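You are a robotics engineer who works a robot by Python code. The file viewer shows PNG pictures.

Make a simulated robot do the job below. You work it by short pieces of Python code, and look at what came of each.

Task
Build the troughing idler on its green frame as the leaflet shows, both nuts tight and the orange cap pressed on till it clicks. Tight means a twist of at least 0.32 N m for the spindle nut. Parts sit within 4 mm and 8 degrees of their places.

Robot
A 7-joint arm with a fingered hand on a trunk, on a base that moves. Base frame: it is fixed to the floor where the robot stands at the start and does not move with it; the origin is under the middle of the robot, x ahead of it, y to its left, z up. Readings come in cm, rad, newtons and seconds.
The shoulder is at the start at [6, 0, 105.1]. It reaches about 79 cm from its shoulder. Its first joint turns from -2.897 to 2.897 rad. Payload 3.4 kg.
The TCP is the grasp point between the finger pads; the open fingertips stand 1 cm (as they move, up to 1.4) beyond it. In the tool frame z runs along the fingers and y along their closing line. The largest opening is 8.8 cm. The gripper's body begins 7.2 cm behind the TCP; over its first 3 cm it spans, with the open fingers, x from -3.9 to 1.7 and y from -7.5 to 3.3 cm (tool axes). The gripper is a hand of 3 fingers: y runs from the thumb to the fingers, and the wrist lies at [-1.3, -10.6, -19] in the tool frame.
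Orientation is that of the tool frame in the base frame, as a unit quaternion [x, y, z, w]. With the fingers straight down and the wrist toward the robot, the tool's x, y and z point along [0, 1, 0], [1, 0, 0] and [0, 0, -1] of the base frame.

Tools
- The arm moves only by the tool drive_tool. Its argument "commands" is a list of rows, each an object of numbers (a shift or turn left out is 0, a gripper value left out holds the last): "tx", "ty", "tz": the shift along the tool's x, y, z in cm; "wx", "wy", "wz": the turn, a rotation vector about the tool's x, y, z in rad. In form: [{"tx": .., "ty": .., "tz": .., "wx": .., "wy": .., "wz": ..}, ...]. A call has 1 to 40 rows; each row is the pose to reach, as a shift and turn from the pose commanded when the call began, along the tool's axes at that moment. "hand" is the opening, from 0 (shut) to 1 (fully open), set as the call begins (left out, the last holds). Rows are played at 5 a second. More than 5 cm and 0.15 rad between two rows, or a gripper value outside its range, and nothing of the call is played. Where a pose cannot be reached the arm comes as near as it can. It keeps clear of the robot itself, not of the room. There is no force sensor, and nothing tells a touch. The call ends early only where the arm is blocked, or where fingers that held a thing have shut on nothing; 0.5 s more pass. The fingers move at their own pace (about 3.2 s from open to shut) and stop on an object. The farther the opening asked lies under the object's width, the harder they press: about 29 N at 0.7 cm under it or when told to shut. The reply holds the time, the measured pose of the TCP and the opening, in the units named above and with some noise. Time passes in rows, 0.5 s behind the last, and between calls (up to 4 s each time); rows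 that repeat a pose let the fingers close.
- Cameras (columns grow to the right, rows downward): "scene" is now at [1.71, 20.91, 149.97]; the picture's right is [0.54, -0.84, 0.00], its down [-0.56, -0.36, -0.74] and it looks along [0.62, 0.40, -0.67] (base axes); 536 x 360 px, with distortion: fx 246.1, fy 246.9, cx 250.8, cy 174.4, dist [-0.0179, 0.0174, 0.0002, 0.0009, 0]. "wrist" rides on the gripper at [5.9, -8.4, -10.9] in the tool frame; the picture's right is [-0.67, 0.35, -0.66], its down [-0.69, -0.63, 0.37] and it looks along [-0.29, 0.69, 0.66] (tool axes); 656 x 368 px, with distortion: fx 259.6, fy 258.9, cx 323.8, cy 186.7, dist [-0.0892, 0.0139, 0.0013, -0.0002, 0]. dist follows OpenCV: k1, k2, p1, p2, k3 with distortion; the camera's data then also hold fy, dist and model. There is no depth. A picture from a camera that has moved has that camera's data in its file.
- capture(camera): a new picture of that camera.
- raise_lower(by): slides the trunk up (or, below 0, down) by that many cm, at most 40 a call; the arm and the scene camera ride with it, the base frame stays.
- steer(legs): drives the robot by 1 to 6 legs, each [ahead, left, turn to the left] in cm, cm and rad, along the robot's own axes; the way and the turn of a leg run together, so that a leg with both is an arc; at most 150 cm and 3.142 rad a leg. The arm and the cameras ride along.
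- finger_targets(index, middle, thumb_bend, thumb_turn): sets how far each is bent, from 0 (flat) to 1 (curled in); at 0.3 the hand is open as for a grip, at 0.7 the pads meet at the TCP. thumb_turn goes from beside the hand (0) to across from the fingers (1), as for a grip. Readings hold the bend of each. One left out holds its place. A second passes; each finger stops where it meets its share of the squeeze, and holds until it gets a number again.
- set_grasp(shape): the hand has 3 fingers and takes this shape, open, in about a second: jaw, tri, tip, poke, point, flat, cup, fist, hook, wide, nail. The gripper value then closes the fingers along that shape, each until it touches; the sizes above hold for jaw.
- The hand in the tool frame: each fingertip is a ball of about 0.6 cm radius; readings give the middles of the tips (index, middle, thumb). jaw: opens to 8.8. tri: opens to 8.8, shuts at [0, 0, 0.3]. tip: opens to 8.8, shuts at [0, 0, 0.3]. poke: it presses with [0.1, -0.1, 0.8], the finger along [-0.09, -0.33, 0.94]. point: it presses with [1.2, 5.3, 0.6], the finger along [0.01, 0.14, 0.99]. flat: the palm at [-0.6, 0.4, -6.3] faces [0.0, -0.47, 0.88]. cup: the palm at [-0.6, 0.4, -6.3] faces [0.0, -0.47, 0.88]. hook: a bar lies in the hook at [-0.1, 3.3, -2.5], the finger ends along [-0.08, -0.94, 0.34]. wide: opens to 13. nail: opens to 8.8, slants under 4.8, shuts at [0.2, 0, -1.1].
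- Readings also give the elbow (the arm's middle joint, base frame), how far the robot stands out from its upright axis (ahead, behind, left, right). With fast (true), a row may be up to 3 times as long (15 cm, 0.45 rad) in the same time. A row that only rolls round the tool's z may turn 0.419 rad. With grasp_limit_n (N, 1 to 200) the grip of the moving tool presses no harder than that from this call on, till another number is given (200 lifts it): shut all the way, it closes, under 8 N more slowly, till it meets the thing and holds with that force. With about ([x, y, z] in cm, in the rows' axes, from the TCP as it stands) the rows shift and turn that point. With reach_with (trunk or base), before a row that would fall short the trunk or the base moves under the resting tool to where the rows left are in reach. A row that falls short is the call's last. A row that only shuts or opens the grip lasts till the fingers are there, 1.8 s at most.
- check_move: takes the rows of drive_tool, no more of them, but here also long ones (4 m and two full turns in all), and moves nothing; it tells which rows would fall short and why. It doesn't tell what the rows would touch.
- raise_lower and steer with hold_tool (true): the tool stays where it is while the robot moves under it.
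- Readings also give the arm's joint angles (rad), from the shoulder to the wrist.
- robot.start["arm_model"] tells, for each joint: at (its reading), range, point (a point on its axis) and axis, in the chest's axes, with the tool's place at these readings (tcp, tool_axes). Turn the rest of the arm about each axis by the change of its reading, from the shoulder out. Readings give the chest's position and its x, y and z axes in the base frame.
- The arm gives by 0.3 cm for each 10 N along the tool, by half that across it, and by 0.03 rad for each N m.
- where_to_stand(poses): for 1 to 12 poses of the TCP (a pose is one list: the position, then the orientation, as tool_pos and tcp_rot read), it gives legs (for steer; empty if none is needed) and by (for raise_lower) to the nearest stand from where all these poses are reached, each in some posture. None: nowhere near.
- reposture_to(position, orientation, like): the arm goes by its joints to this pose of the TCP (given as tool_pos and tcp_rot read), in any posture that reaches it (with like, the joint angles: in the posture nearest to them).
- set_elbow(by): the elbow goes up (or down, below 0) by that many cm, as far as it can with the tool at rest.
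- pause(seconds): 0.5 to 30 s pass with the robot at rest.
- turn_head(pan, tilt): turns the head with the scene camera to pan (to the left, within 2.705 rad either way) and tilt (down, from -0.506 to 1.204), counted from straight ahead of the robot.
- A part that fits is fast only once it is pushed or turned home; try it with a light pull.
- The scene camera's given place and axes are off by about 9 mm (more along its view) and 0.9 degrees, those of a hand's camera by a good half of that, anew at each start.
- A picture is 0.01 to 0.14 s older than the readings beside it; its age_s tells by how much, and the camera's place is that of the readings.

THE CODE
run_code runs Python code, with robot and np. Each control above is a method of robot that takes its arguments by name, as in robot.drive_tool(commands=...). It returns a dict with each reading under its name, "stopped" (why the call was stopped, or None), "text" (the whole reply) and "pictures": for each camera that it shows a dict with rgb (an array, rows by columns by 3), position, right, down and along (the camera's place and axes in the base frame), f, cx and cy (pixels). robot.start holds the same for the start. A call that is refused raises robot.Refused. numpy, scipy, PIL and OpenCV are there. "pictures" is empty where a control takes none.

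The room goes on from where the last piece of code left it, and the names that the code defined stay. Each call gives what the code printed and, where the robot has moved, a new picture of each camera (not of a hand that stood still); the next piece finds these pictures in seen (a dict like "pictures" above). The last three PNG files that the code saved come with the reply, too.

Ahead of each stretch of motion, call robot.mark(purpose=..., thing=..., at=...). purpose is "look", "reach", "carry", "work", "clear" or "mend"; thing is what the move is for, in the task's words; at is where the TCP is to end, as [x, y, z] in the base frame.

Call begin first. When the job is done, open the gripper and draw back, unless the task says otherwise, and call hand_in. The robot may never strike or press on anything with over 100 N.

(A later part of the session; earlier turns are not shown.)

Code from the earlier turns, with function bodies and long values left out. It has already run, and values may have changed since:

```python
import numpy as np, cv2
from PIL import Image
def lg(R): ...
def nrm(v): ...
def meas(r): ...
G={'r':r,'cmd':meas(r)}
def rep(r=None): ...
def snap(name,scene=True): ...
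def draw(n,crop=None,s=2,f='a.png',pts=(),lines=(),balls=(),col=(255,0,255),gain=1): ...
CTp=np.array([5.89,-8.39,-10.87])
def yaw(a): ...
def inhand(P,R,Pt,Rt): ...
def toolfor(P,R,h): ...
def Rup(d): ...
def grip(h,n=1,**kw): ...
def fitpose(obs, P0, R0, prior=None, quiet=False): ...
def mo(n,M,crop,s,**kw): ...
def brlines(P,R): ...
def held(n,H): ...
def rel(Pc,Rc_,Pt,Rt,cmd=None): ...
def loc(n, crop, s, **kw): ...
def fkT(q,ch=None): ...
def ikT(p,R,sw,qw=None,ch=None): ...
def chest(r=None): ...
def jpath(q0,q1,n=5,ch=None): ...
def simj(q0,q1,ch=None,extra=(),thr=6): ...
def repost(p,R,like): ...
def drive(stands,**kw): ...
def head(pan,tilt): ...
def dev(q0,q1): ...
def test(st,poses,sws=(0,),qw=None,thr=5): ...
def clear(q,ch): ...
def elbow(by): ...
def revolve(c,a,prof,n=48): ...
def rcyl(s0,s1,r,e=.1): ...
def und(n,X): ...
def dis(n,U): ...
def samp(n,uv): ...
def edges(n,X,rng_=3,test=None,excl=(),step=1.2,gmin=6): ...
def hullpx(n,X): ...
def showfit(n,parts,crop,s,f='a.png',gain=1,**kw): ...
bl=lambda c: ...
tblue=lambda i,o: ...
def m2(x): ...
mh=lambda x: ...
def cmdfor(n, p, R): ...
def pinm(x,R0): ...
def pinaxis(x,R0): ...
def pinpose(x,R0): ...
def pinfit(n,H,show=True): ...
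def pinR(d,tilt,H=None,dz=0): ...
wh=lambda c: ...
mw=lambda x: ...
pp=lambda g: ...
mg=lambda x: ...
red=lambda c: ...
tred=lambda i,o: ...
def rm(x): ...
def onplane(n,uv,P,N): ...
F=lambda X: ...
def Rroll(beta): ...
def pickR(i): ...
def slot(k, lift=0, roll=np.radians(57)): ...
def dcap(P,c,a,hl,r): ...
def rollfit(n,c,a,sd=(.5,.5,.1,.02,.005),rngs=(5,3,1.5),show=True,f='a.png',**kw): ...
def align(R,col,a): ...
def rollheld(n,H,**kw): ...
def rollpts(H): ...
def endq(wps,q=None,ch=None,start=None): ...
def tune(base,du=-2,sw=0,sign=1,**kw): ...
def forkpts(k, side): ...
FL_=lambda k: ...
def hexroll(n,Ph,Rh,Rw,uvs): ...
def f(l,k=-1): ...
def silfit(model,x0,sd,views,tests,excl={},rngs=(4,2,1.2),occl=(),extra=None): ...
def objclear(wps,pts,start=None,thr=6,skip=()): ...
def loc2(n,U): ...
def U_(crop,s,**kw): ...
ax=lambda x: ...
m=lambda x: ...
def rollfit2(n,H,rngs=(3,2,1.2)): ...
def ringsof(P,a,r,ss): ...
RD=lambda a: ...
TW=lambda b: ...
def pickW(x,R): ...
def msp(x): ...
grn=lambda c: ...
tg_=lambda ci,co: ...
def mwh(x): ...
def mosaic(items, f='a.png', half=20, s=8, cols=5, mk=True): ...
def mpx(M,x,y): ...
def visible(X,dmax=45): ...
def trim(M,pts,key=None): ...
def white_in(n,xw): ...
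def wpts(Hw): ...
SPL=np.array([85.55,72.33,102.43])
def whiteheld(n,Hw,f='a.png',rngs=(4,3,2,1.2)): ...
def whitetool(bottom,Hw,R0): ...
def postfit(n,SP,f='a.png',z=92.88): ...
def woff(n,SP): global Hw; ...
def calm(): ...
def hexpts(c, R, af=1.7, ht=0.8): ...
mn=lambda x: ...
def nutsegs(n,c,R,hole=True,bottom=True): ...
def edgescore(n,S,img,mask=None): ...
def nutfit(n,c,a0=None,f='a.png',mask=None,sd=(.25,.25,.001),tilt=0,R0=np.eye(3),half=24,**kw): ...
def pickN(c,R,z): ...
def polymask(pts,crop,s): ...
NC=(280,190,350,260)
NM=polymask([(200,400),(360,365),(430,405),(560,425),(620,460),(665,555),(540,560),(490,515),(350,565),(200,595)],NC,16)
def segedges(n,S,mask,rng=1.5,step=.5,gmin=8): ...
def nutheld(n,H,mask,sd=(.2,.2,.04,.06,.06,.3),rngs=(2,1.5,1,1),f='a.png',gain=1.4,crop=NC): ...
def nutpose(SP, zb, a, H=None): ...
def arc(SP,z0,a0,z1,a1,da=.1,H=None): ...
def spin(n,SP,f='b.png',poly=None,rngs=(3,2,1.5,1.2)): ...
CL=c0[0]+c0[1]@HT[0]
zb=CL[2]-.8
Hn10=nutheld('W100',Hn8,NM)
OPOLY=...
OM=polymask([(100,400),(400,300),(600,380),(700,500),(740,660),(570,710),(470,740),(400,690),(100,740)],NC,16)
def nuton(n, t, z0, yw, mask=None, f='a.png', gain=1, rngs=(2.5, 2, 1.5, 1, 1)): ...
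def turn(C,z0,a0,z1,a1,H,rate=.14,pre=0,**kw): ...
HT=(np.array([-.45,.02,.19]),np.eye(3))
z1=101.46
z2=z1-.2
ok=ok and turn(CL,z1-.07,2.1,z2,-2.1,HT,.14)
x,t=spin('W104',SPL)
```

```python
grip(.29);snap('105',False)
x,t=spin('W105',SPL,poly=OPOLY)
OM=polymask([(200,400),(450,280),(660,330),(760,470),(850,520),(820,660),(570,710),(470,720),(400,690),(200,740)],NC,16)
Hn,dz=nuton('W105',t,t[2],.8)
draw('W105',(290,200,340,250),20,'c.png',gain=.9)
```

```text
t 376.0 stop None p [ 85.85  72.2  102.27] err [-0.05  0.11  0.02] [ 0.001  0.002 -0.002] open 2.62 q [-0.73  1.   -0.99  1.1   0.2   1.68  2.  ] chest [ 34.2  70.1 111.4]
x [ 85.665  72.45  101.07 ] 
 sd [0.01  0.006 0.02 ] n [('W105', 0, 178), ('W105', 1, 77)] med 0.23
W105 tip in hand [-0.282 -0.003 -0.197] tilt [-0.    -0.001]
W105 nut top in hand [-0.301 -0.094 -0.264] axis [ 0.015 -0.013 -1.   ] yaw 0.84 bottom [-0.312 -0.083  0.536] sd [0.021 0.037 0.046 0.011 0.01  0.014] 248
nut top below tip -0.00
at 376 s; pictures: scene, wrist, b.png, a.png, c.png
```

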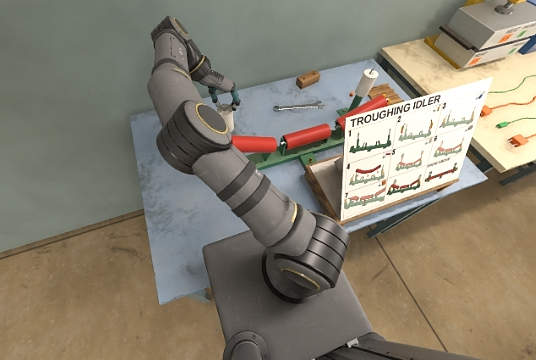

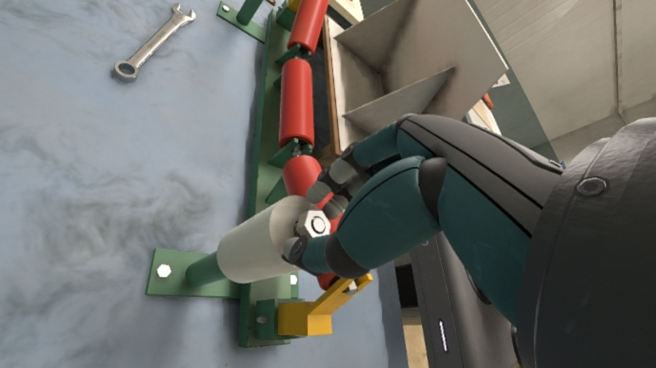

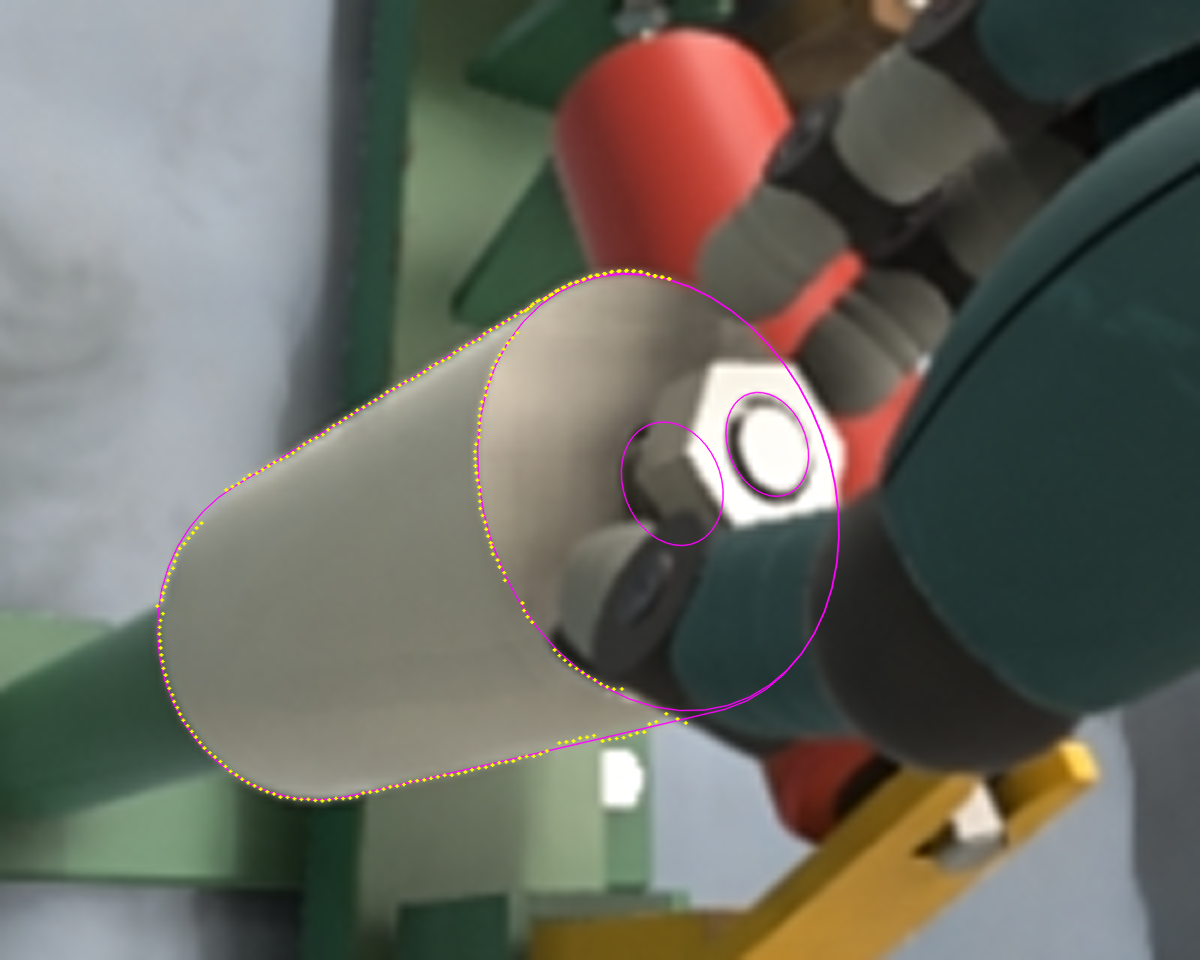

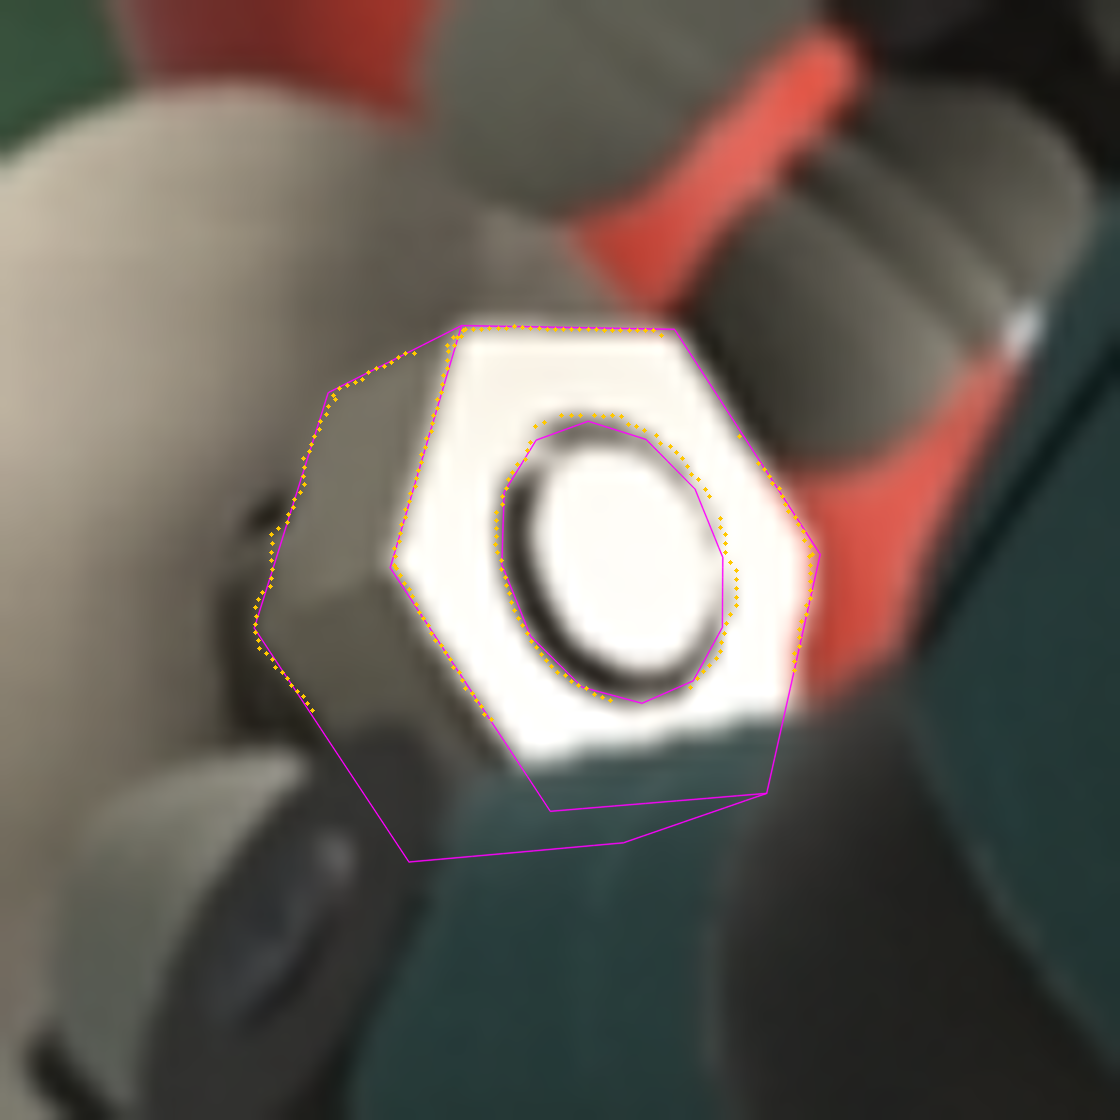

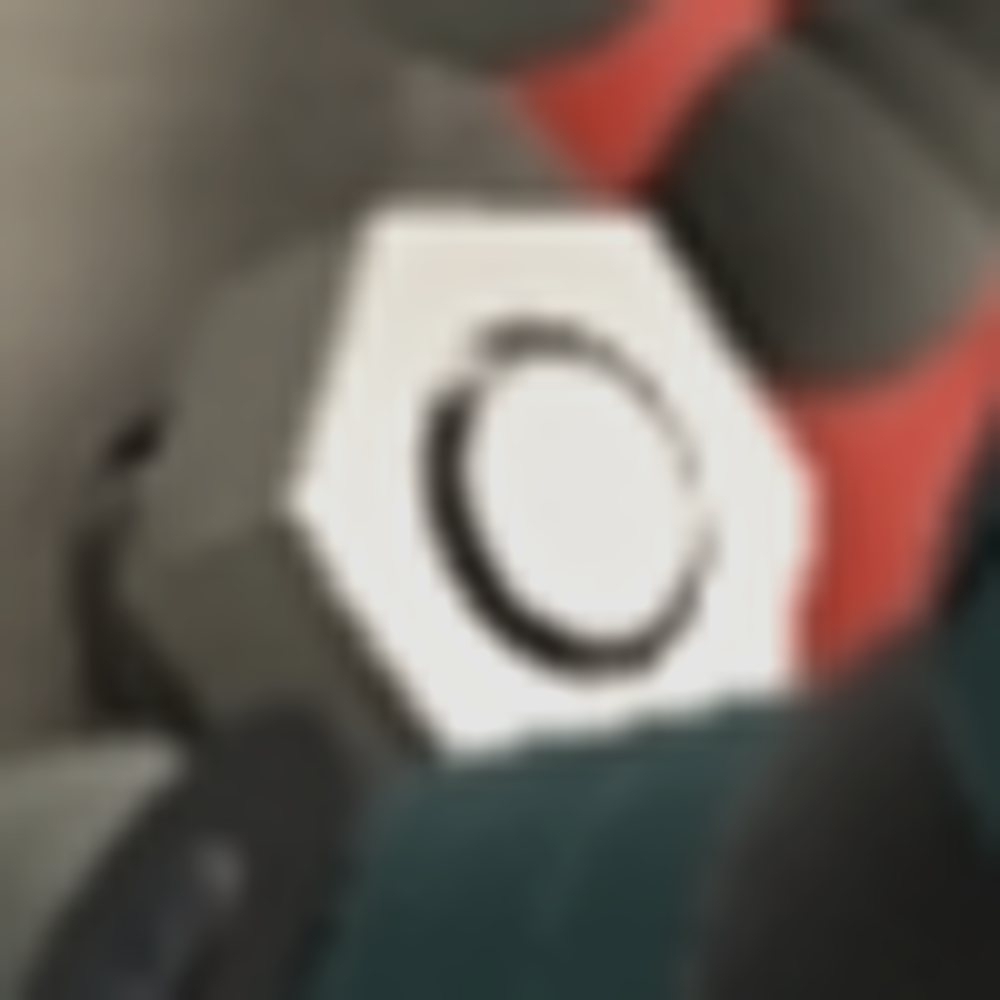

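```python
CL=CL+[.06,0,0];G['k']=106
def nxt(scene=False):
    n=str(G['k']);G['k']+=1;snap(n,scene);return 'W'+n
def strip(ns,f='c.png',crop=(290,200,340,250),s=8,gain=.9):
    ims=[]
    for n in ns: draw(n,crop,s,'t.png',gain=gain);ims.append(np.array(Image.open('t.png')))
    import os;os.remove('t.png');Image.fromarray(np.hstack(ims)).save(f)
zc=z2;log=['W105']
for zs,ze in((z2+.1,z2),(z2,z2-.1),(z2-.1,z2-.2)):
    ok=turn(CL,zc,-2.1,zs,2.1,HT,.145) and grip(0,1) and turn(CL,zs,2.1,ze,-2.1,HT,.145);zc=ze
    print(G['r']['fingertips']);ok=ok and grip(.29);n=nxt();log.append(n)
    x,t=spin(n,SPL,poly=OPOLY);Hn,dz=nuton(n,t,t[2]+dz+.05,.84);yw=np.arctan2(Hn[1][1,0],Hn[1][0,0])%(np.pi/3)
    if not ok or abs(yw-.84)>.12: break
strip(log)
```

```text
t 382.8 stop None p [ 85.16  72.21 102.41] err [-0.02  0.15  0.06] [-0.002 -0.002  0.002] open 2.59 q [ 0.16  0.8   0.06  1.06  0.47  1.68 -2.26] chest [ 34.2  70.  111.4]
t 384.7 stop None p [ 85.06  72.03 102.39] err [-0.12 -0.02  0.04] [-0.002 -0.002  0.002] open 0.89 q [ 0.16  0.8   0.06  1.07  0.47  1.68 -2.26] chest [ 34.1  69.9 111.4]
t 391.3 stop None p [ 86.1   72.25 102.29] err [0.14 0.16 0.04] [-0.004 -0.005  0.006] open 0.85 q [-0.71  0.98 -0.94  1.09  0.16  1.67  2.02] chest [ 34.1  69.9 111.5]
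[[0.48, 0.73, 0.28], [-1.06, 1.26, 0.37], [-0.05, -0.97, 0.21]]
t 392.7 stop None p [ 85.97  72.25 102.31] err [0.01 0.16 0.06] [-0.003 -0.005  0.006] open 2.5 q [-0.71  0.97 -0.94  1.09  0.16  1.67  2.02] chest [ 34.   69.9 111.5]
x [ 85.575  72.321 101.083] 
 sd [0.011 0.007 0.024] n [('W106', 0, 173), ('W106', 1, 56)] med 0.27
W106 tip in hand [-0.439  0.164 -0.202] tilt [ 0.004 -0.001]
W106 nut top in hand [-0.481  0.084 -0.138] axis [ 0.011 -0.007 -1.   ] yaw 0.80 bottom [-0.489  0.089  0.662] sd [0.026 0.045 0.057 0.009 0.009 0.015] 193
nut top below tip 0.10
t 399.5 stop None p [ 85.26  72.16 102.22] err [ 0.08  0.11 -0.03] [ 0.004 -0.004  0.001] open 2.52 q [ 0.19  0.81  0.11  1.05  0.44  1.67 -2.24] chest [ 34.   69.9 111.5]
t 400.9 stop None p [ 85.25  72.12 102.21] err [ 0.07  0.06 -0.04] [ 0.002 -0.004  0.001] open 1.13 q [ 0.19  0.81  0.11  1.05  0.44  1.67 -2.24] chest [ 34.1  69.9 111.3]
t 407.6 stop None p [ 86.11  72.29 102.22] err [0.15 0.2  0.07] [ 0.001  0.002 -0.002] open 1.11 q [-0.7   0.97 -0.91  1.09  0.15  1.68  2.03] chest [ 34.3  70.2 111.4]
[[0.51, 0.78, 0.27], [-1.03, 1.23, 0.31], [-0.04, -0.96, 0.23]]
t 409.0 stop None p [ 85.96  72.15 102.18] err [-0.    0.06  0.03] [ 0.003  0.001 -0.004] open 2.43 q [-0.7   0.97 -0.91  1.09  0.15  1.68  2.03] chest [ 34.2  70.2 111.4]
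x [ 85.62   72.185 101.054] 
 sd [0.011 0.007 0.022] n [('W107', 0, 175), ('W107', 1, 57)] med 0.20
W107 tip in hand [-0.402  0.088 -0.33 ] tilt [-0.003 -0.   ]
W107 nut top in hand [-0.481  0.069 -0.084] axis [ 0.012 -0.013 -1.   ] yaw 0.78 bottom [-0.49   0.08   0.715] sd [0.019 0.032 0.041 0.012 0.01  0.015] 180
nut top below tip 0.21
t 415.7 stop None p [ 85.34  72.08 102.29] err [0.16 0.03 0.14] [ 0.002 -0.004 -0.006] open 2.54 q [ 0.2   0.81  0.13  1.06  0.43  1.66 -2.23] chest [ 34.2  70.  111.4]
t 417.0 stop None p [ 85.21  71.98 102.22] err [ 0.03 -0.07  0.07] [ 0.002 -0.004 -0.008] open 0.99 q [ 0.2   0.8   0.12  1.07  0.43  1.66 -2.23] chest [ 34.2  70.  111.4]
t 423.7 stop None p [ 86.09  72.2  102.13] err [0.13 0.11 0.08] [-0.006  0.001 -0.002] open 0.88 q [-0.69  0.96 -0.89  1.09  0.13  1.67  2.05] chest [ 34.2  70.1 111.4]
[[0.51, 0.81, 0.29], [-0.88, 1.27, 0.28], [0.02, -1.19, 0.21]]
t 425.0 stop None p [ 86.06  72.2  102.1 ] err [0.1  0.11 0.05] [-0.007 -0.001 -0.002] open 2.38 q [-0.69  0.96 -0.89  1.1   0.13  1.67  2.05] chest [ 34.2  70.1 111.4]
x [ 85.487  72.261 101.024] 
 sd [0.011 0.007 0.023] n [('W108', 0, 175), ('W108', 1, 54)] med 0.19
W108 tip in hand [-0.391  0.108 -0.473] tilt [0.004 0.003]
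W108 nut top in hand [-0.459  0.091 -0.123] axis [ 0.011 -0.014 -1.   ] yaw 0.78 bottom [-0.467  0.102  0.677] sd [0.019 0.032 0.041 0.012 0.011 0.017] 182
nut top below tip 0.32
at 425 s; pictures: scene, wrist, b.png, a.png, c.png
```

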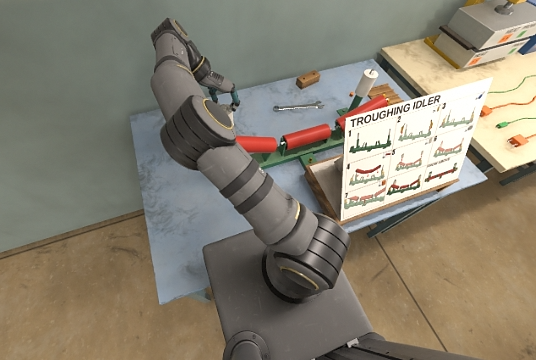

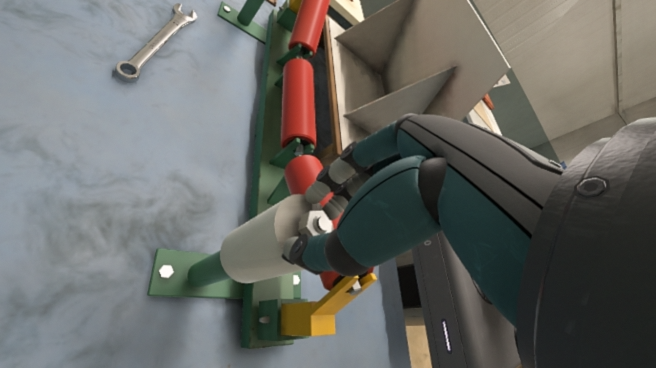

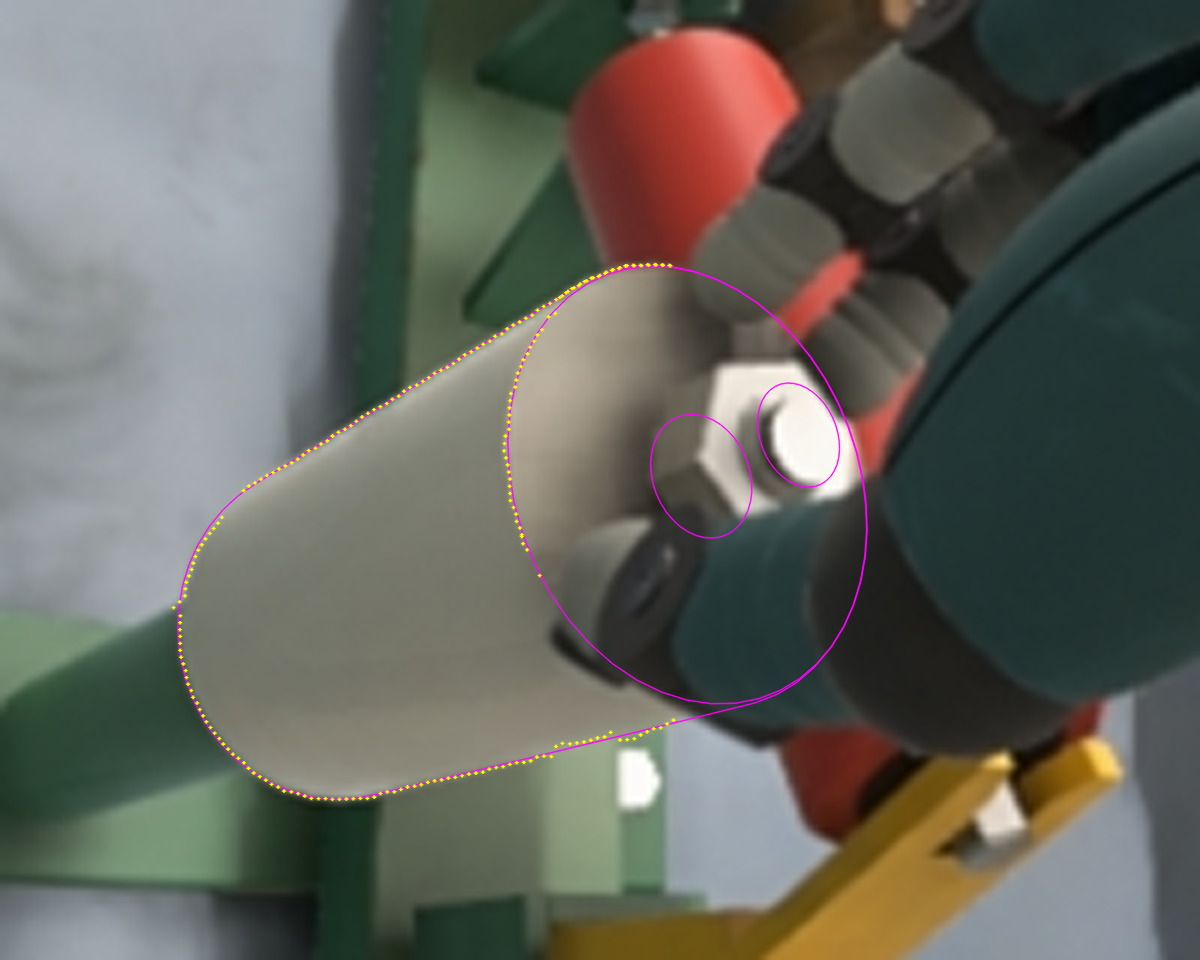

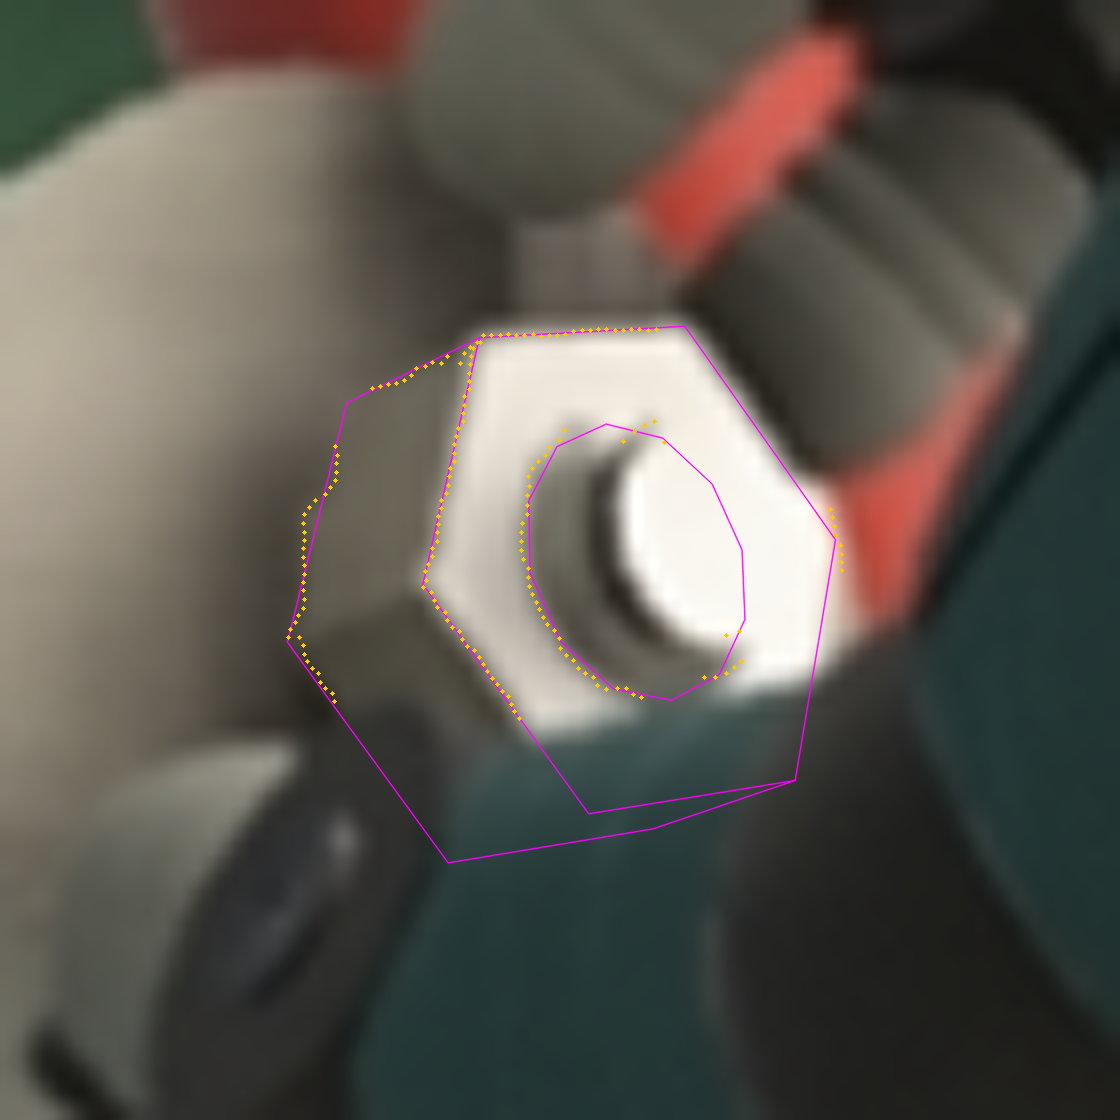

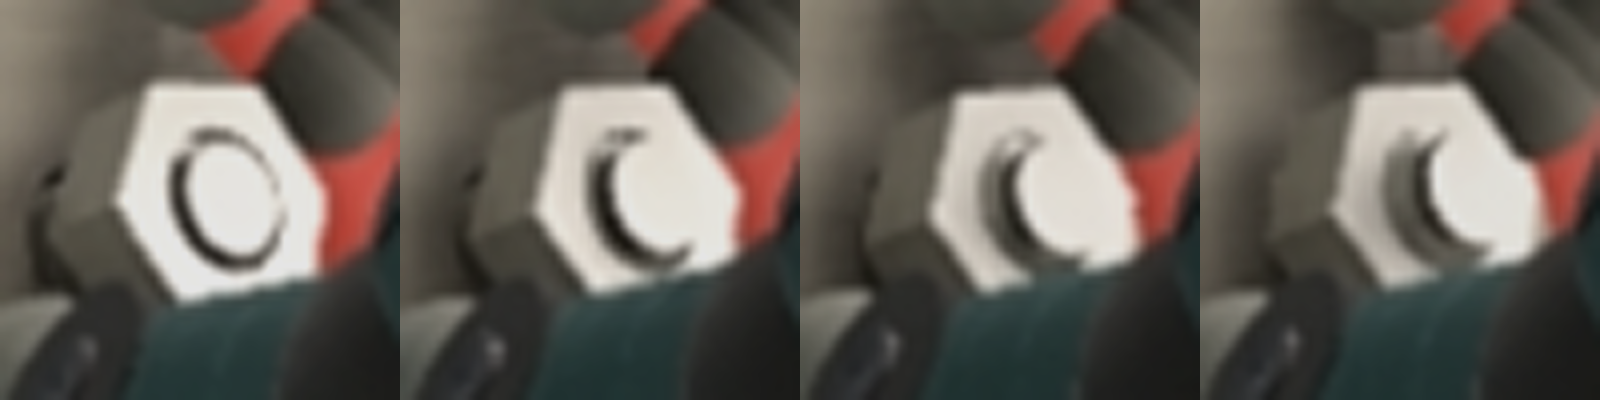

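```python
def nyaw(H): return np.arctan2(H[1][1,0],H[1][0,0])%(np.pi/3)
log=[]
for zs,ze in((z2-.15,z2-.2),(z2-.17,z2-.22)):
    ok=turn(CL,zc,-2.1,zs,2.1,HT,.145) and grip(0,1) and turn(CL,zs,2.1,ze,-2.1,HT,.145);zc=ze
    ft=np.array(G['r']['fingertips']);print(ft.tolist());log.append(nxt())
    if not ok or np.abs(ft[:,0]-[.5,-.97,0]).max()>.2: print('fingers deflected');break
    ok=ok and grip(.29);n=nxt();log.append(n);d0=dz
    x,t=spin(n,SPL,poly=OPOLY);Hn,dz=nuton(n,t,t[2]+dz+.05,.8);yw=nyaw(Hn)
    if not ok or abs(yw-.8)>.1 or dz-d0<.07: break
strip(log)
```

```text
t 431.8 stop None p [ 85.35  72.22 102.15] err [0.17 0.16 0.05] [0.002 0.    0.001] open 2.47 q [ 0.21  0.82  0.14  1.06  0.42  1.66 -2.23] chest [ 34.2  70.  111.4]
t 433.2 stop None p [ 85.27  72.17 102.1 ] err [0.09 0.12 0.  ] [0.002 0.    0.001] open 1.07 q [ 0.21  0.81  0.14  1.06  0.42  1.66 -2.23] chest [ 34.2  70.  111.4]
t 440.0 stop None p [ 85.95  72.21 102.11] err [-0.01  0.12  0.06] [ 0.    -0.004  0.002] open 1.02 q [-0.69  0.95 -0.88  1.1   0.12  1.66  2.05] chest [ 34.2  70.1 111.4]
[[0.56, 0.92, 0.28], [-0.88, 1.3, 0.33], [0.0, -1.02, 0.23]]
t 441.2 stop None p [ 86.07  72.32 102.23] err [0.11 0.23 0.18] [ 0.001 -0.003  0.002] open 2.46 q [-0.68  0.95 -0.87  1.09  0.12  1.67  2.05] chest [ 34.2  70.1 111.4]
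x [ 85.591  72.191 100.948] 
 sd [0.011 0.007 0.024] n [('W110', 0, 173), ('W110', 1, 54)] med 0.20
W110 tip in hand [-0.489  0.178 -0.348] tilt [ 0.003 -0.003]
W110 nut top in hand [-0.54   0.131  0.046] axis [ 0.01 -0.01 -1.  ] yaw 0.76 bottom [-0.548  0.139  0.846] sd [0.028 0.051 0.063 0.011 0.01  0.017] 173
nut top below tip 0.40
t 447.9 stop None p [ 85.43  72.24 102.  ] err [ 0.25  0.19 -0.08] [ 0.002 -0.002 -0.004] open 2.44 q [ 0.21  0.82  0.15  1.06  0.41  1.66 -2.22] chest [ 34.1  70.  111.4]
t 449.5 stop None p [ 85.28  72.13 102.06] err [ 0.1   0.07 -0.02] [ 0.002 -0.002 -0.004] open 1.0 q [ 0.21  0.82  0.15  1.06  0.41  1.66 -2.22] chest [ 34.1  70.1 111.4]
t 456.4 stop None p [ 86.11  72.05 102.21] err [ 0.16 -0.04  0.18] [-0.005 -0.002  0.002] open 0.88 q [-0.68  0.95 -0.86  1.09  0.1   1.66  2.06] chest [ 34.3  70.  111.5]
[[0.52, 0.36, 0.31], [-0.93, 1.19, 0.29], [0.43, -0.51, 0.05]]
fingers deflected
at 456 s; pictures: scene, wrist, b.png, a.png, c.png
```

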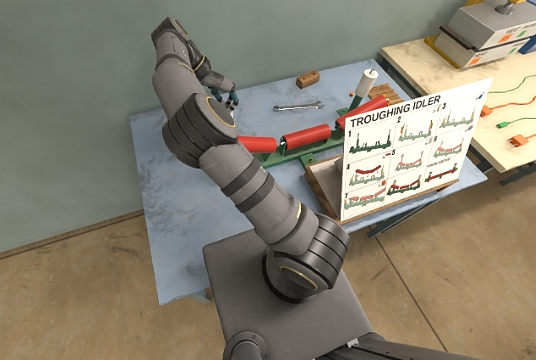

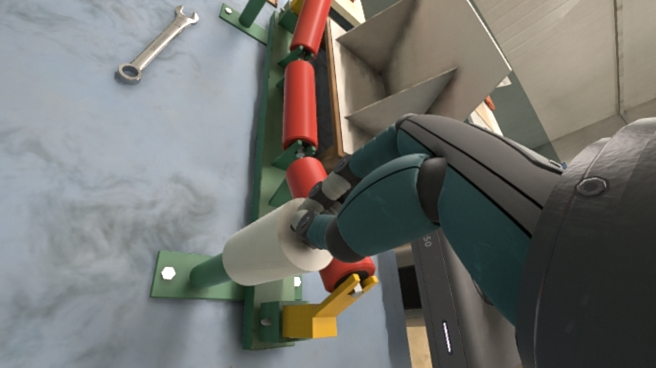

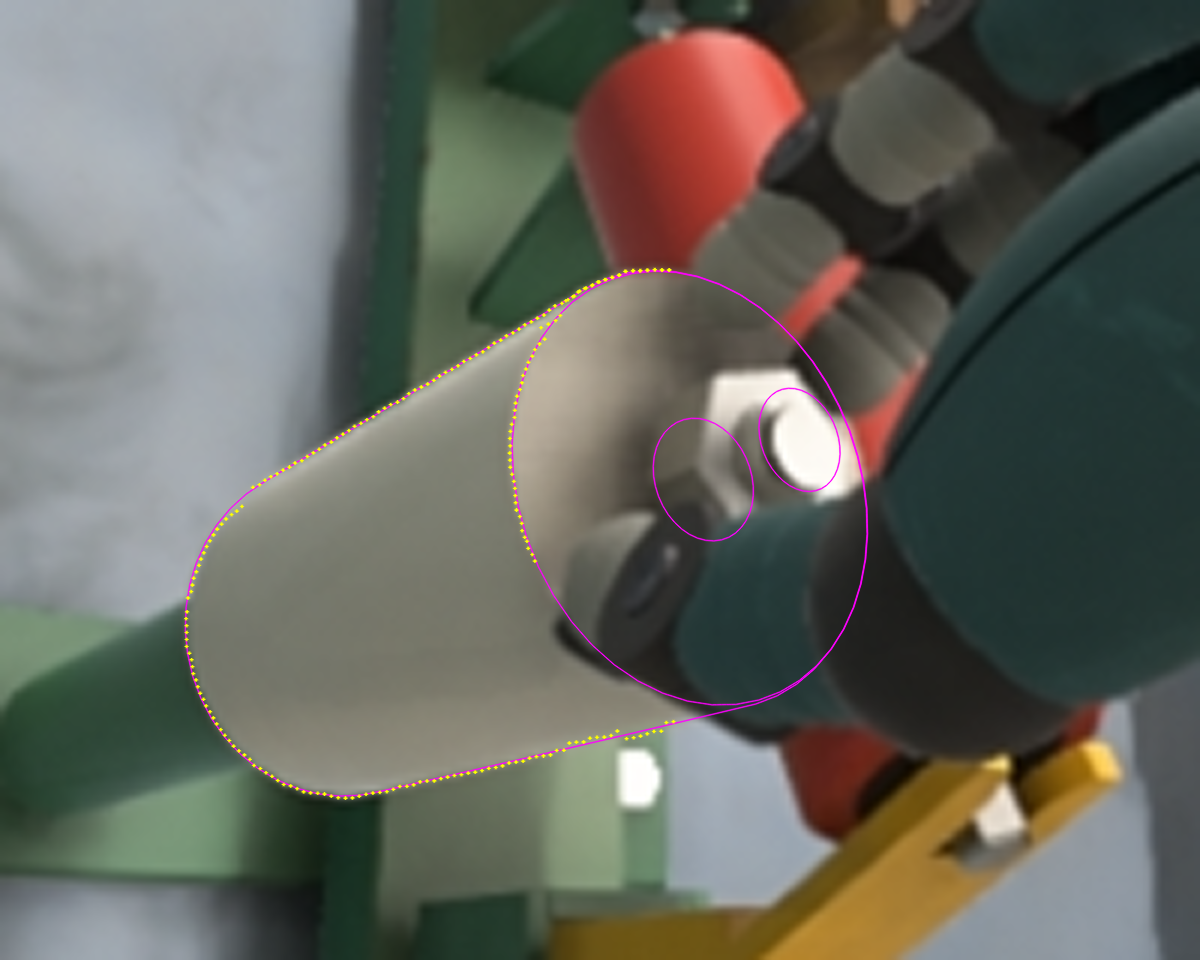

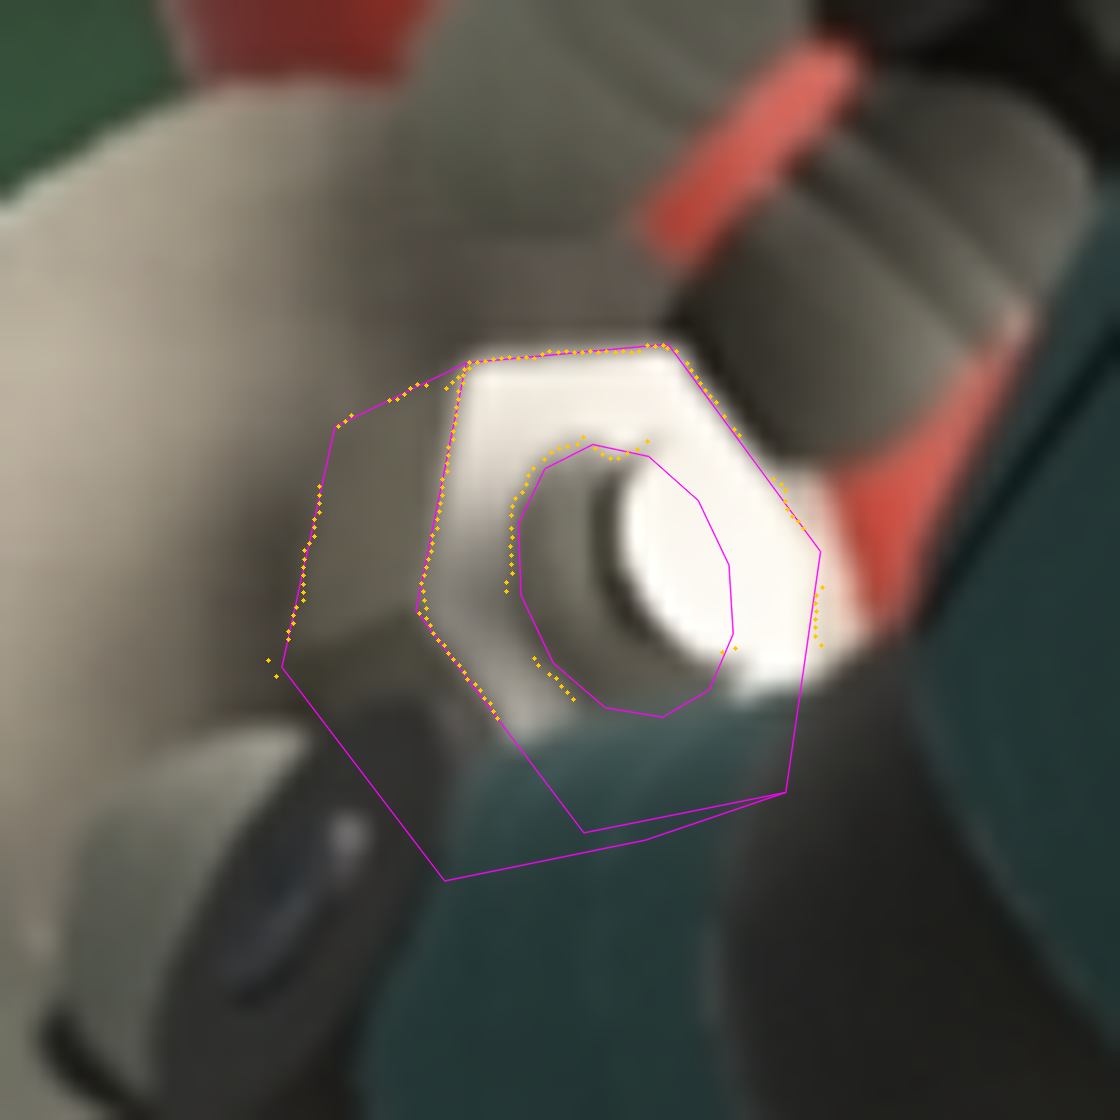

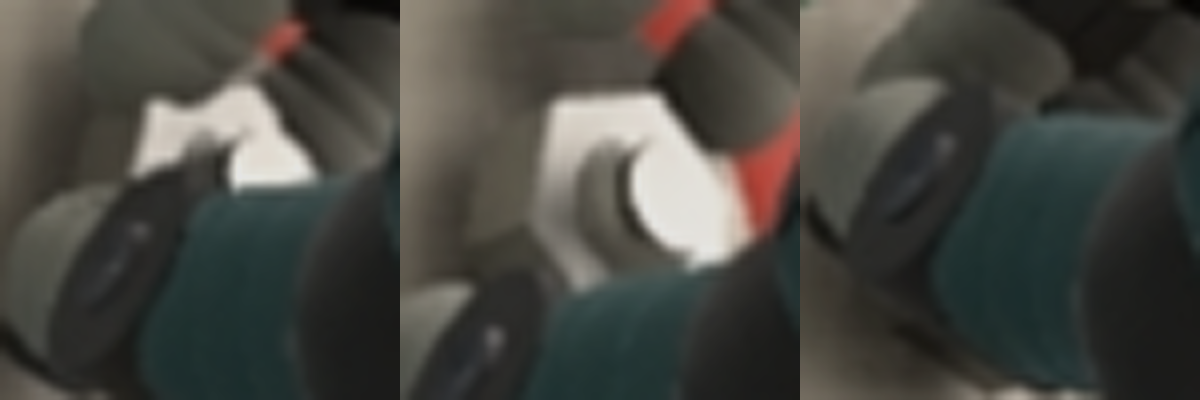

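```python
grip(.29,2);n=nxt()
x,t=spin(n,SPL,poly=OPOLY)
for y0 in(.1,.45,.8): Hn,dz=nuton(n,t,t[2]+.48,y0,f='b.png' if y0==.45 else 'a.png')
draw(n,(290,200,340,250),20,'c.png',gain=1.1);print(n,G['r']['fingertips'])
```

```text
t 458.0 stop None p [ 85.92  72.4  102.17] err [-0.04  0.31  0.14] [-0.003 -0.001  0.002] open 2.61 q [-0.68  0.95 -0.86  1.09  0.1   1.67  2.06] chest [ 34.1  70.1 111.5]
x [ 85.585  72.271 101.04 ] 
 sd [0.011 0.007 0.022] n [('W112', 0, 174), ('W112', 1, 58)] med 0.19
W112 tip in hand [-0.385  0.178 -0.362] tilt [0.003 0.001]
W112 nut top in hand [-0.419  0.09   0.055] axis [ 0.044 -0.005 -0.999] yaw 0.43 bottom [-0.455  0.095  0.854] sd [0.027 0.049 0.061 0.011 0.01  0.013] 221
nut top below tip 0.47
W112 nut top in hand [-0.421  0.092  0.06 ] axis [ 0.046 -0.009 -0.999] yaw 0.43 bottom [-0.458  0.099  0.859] sd [0.027 0.049 0.062 0.01  0.01  0.013] 219
nut top below tip 0.47
W112 nut top in hand [-0.422  0.097  0.068] axis [ 0.032 -0.02  -0.999] yaw 0.42 bottom [-0.448  0.113  0.867] sd [0.028 0.05  0.062 0.013 0.013 0.017] 196
nut top below tip 0.47
W112 [[0.53, 1.99, 0.39], [-0.93, 1.88, 0.3], [0.0, -2.02, 0.19]]
at 458 s; pictures: scene, wrist, b.png, a.png, c.png
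```

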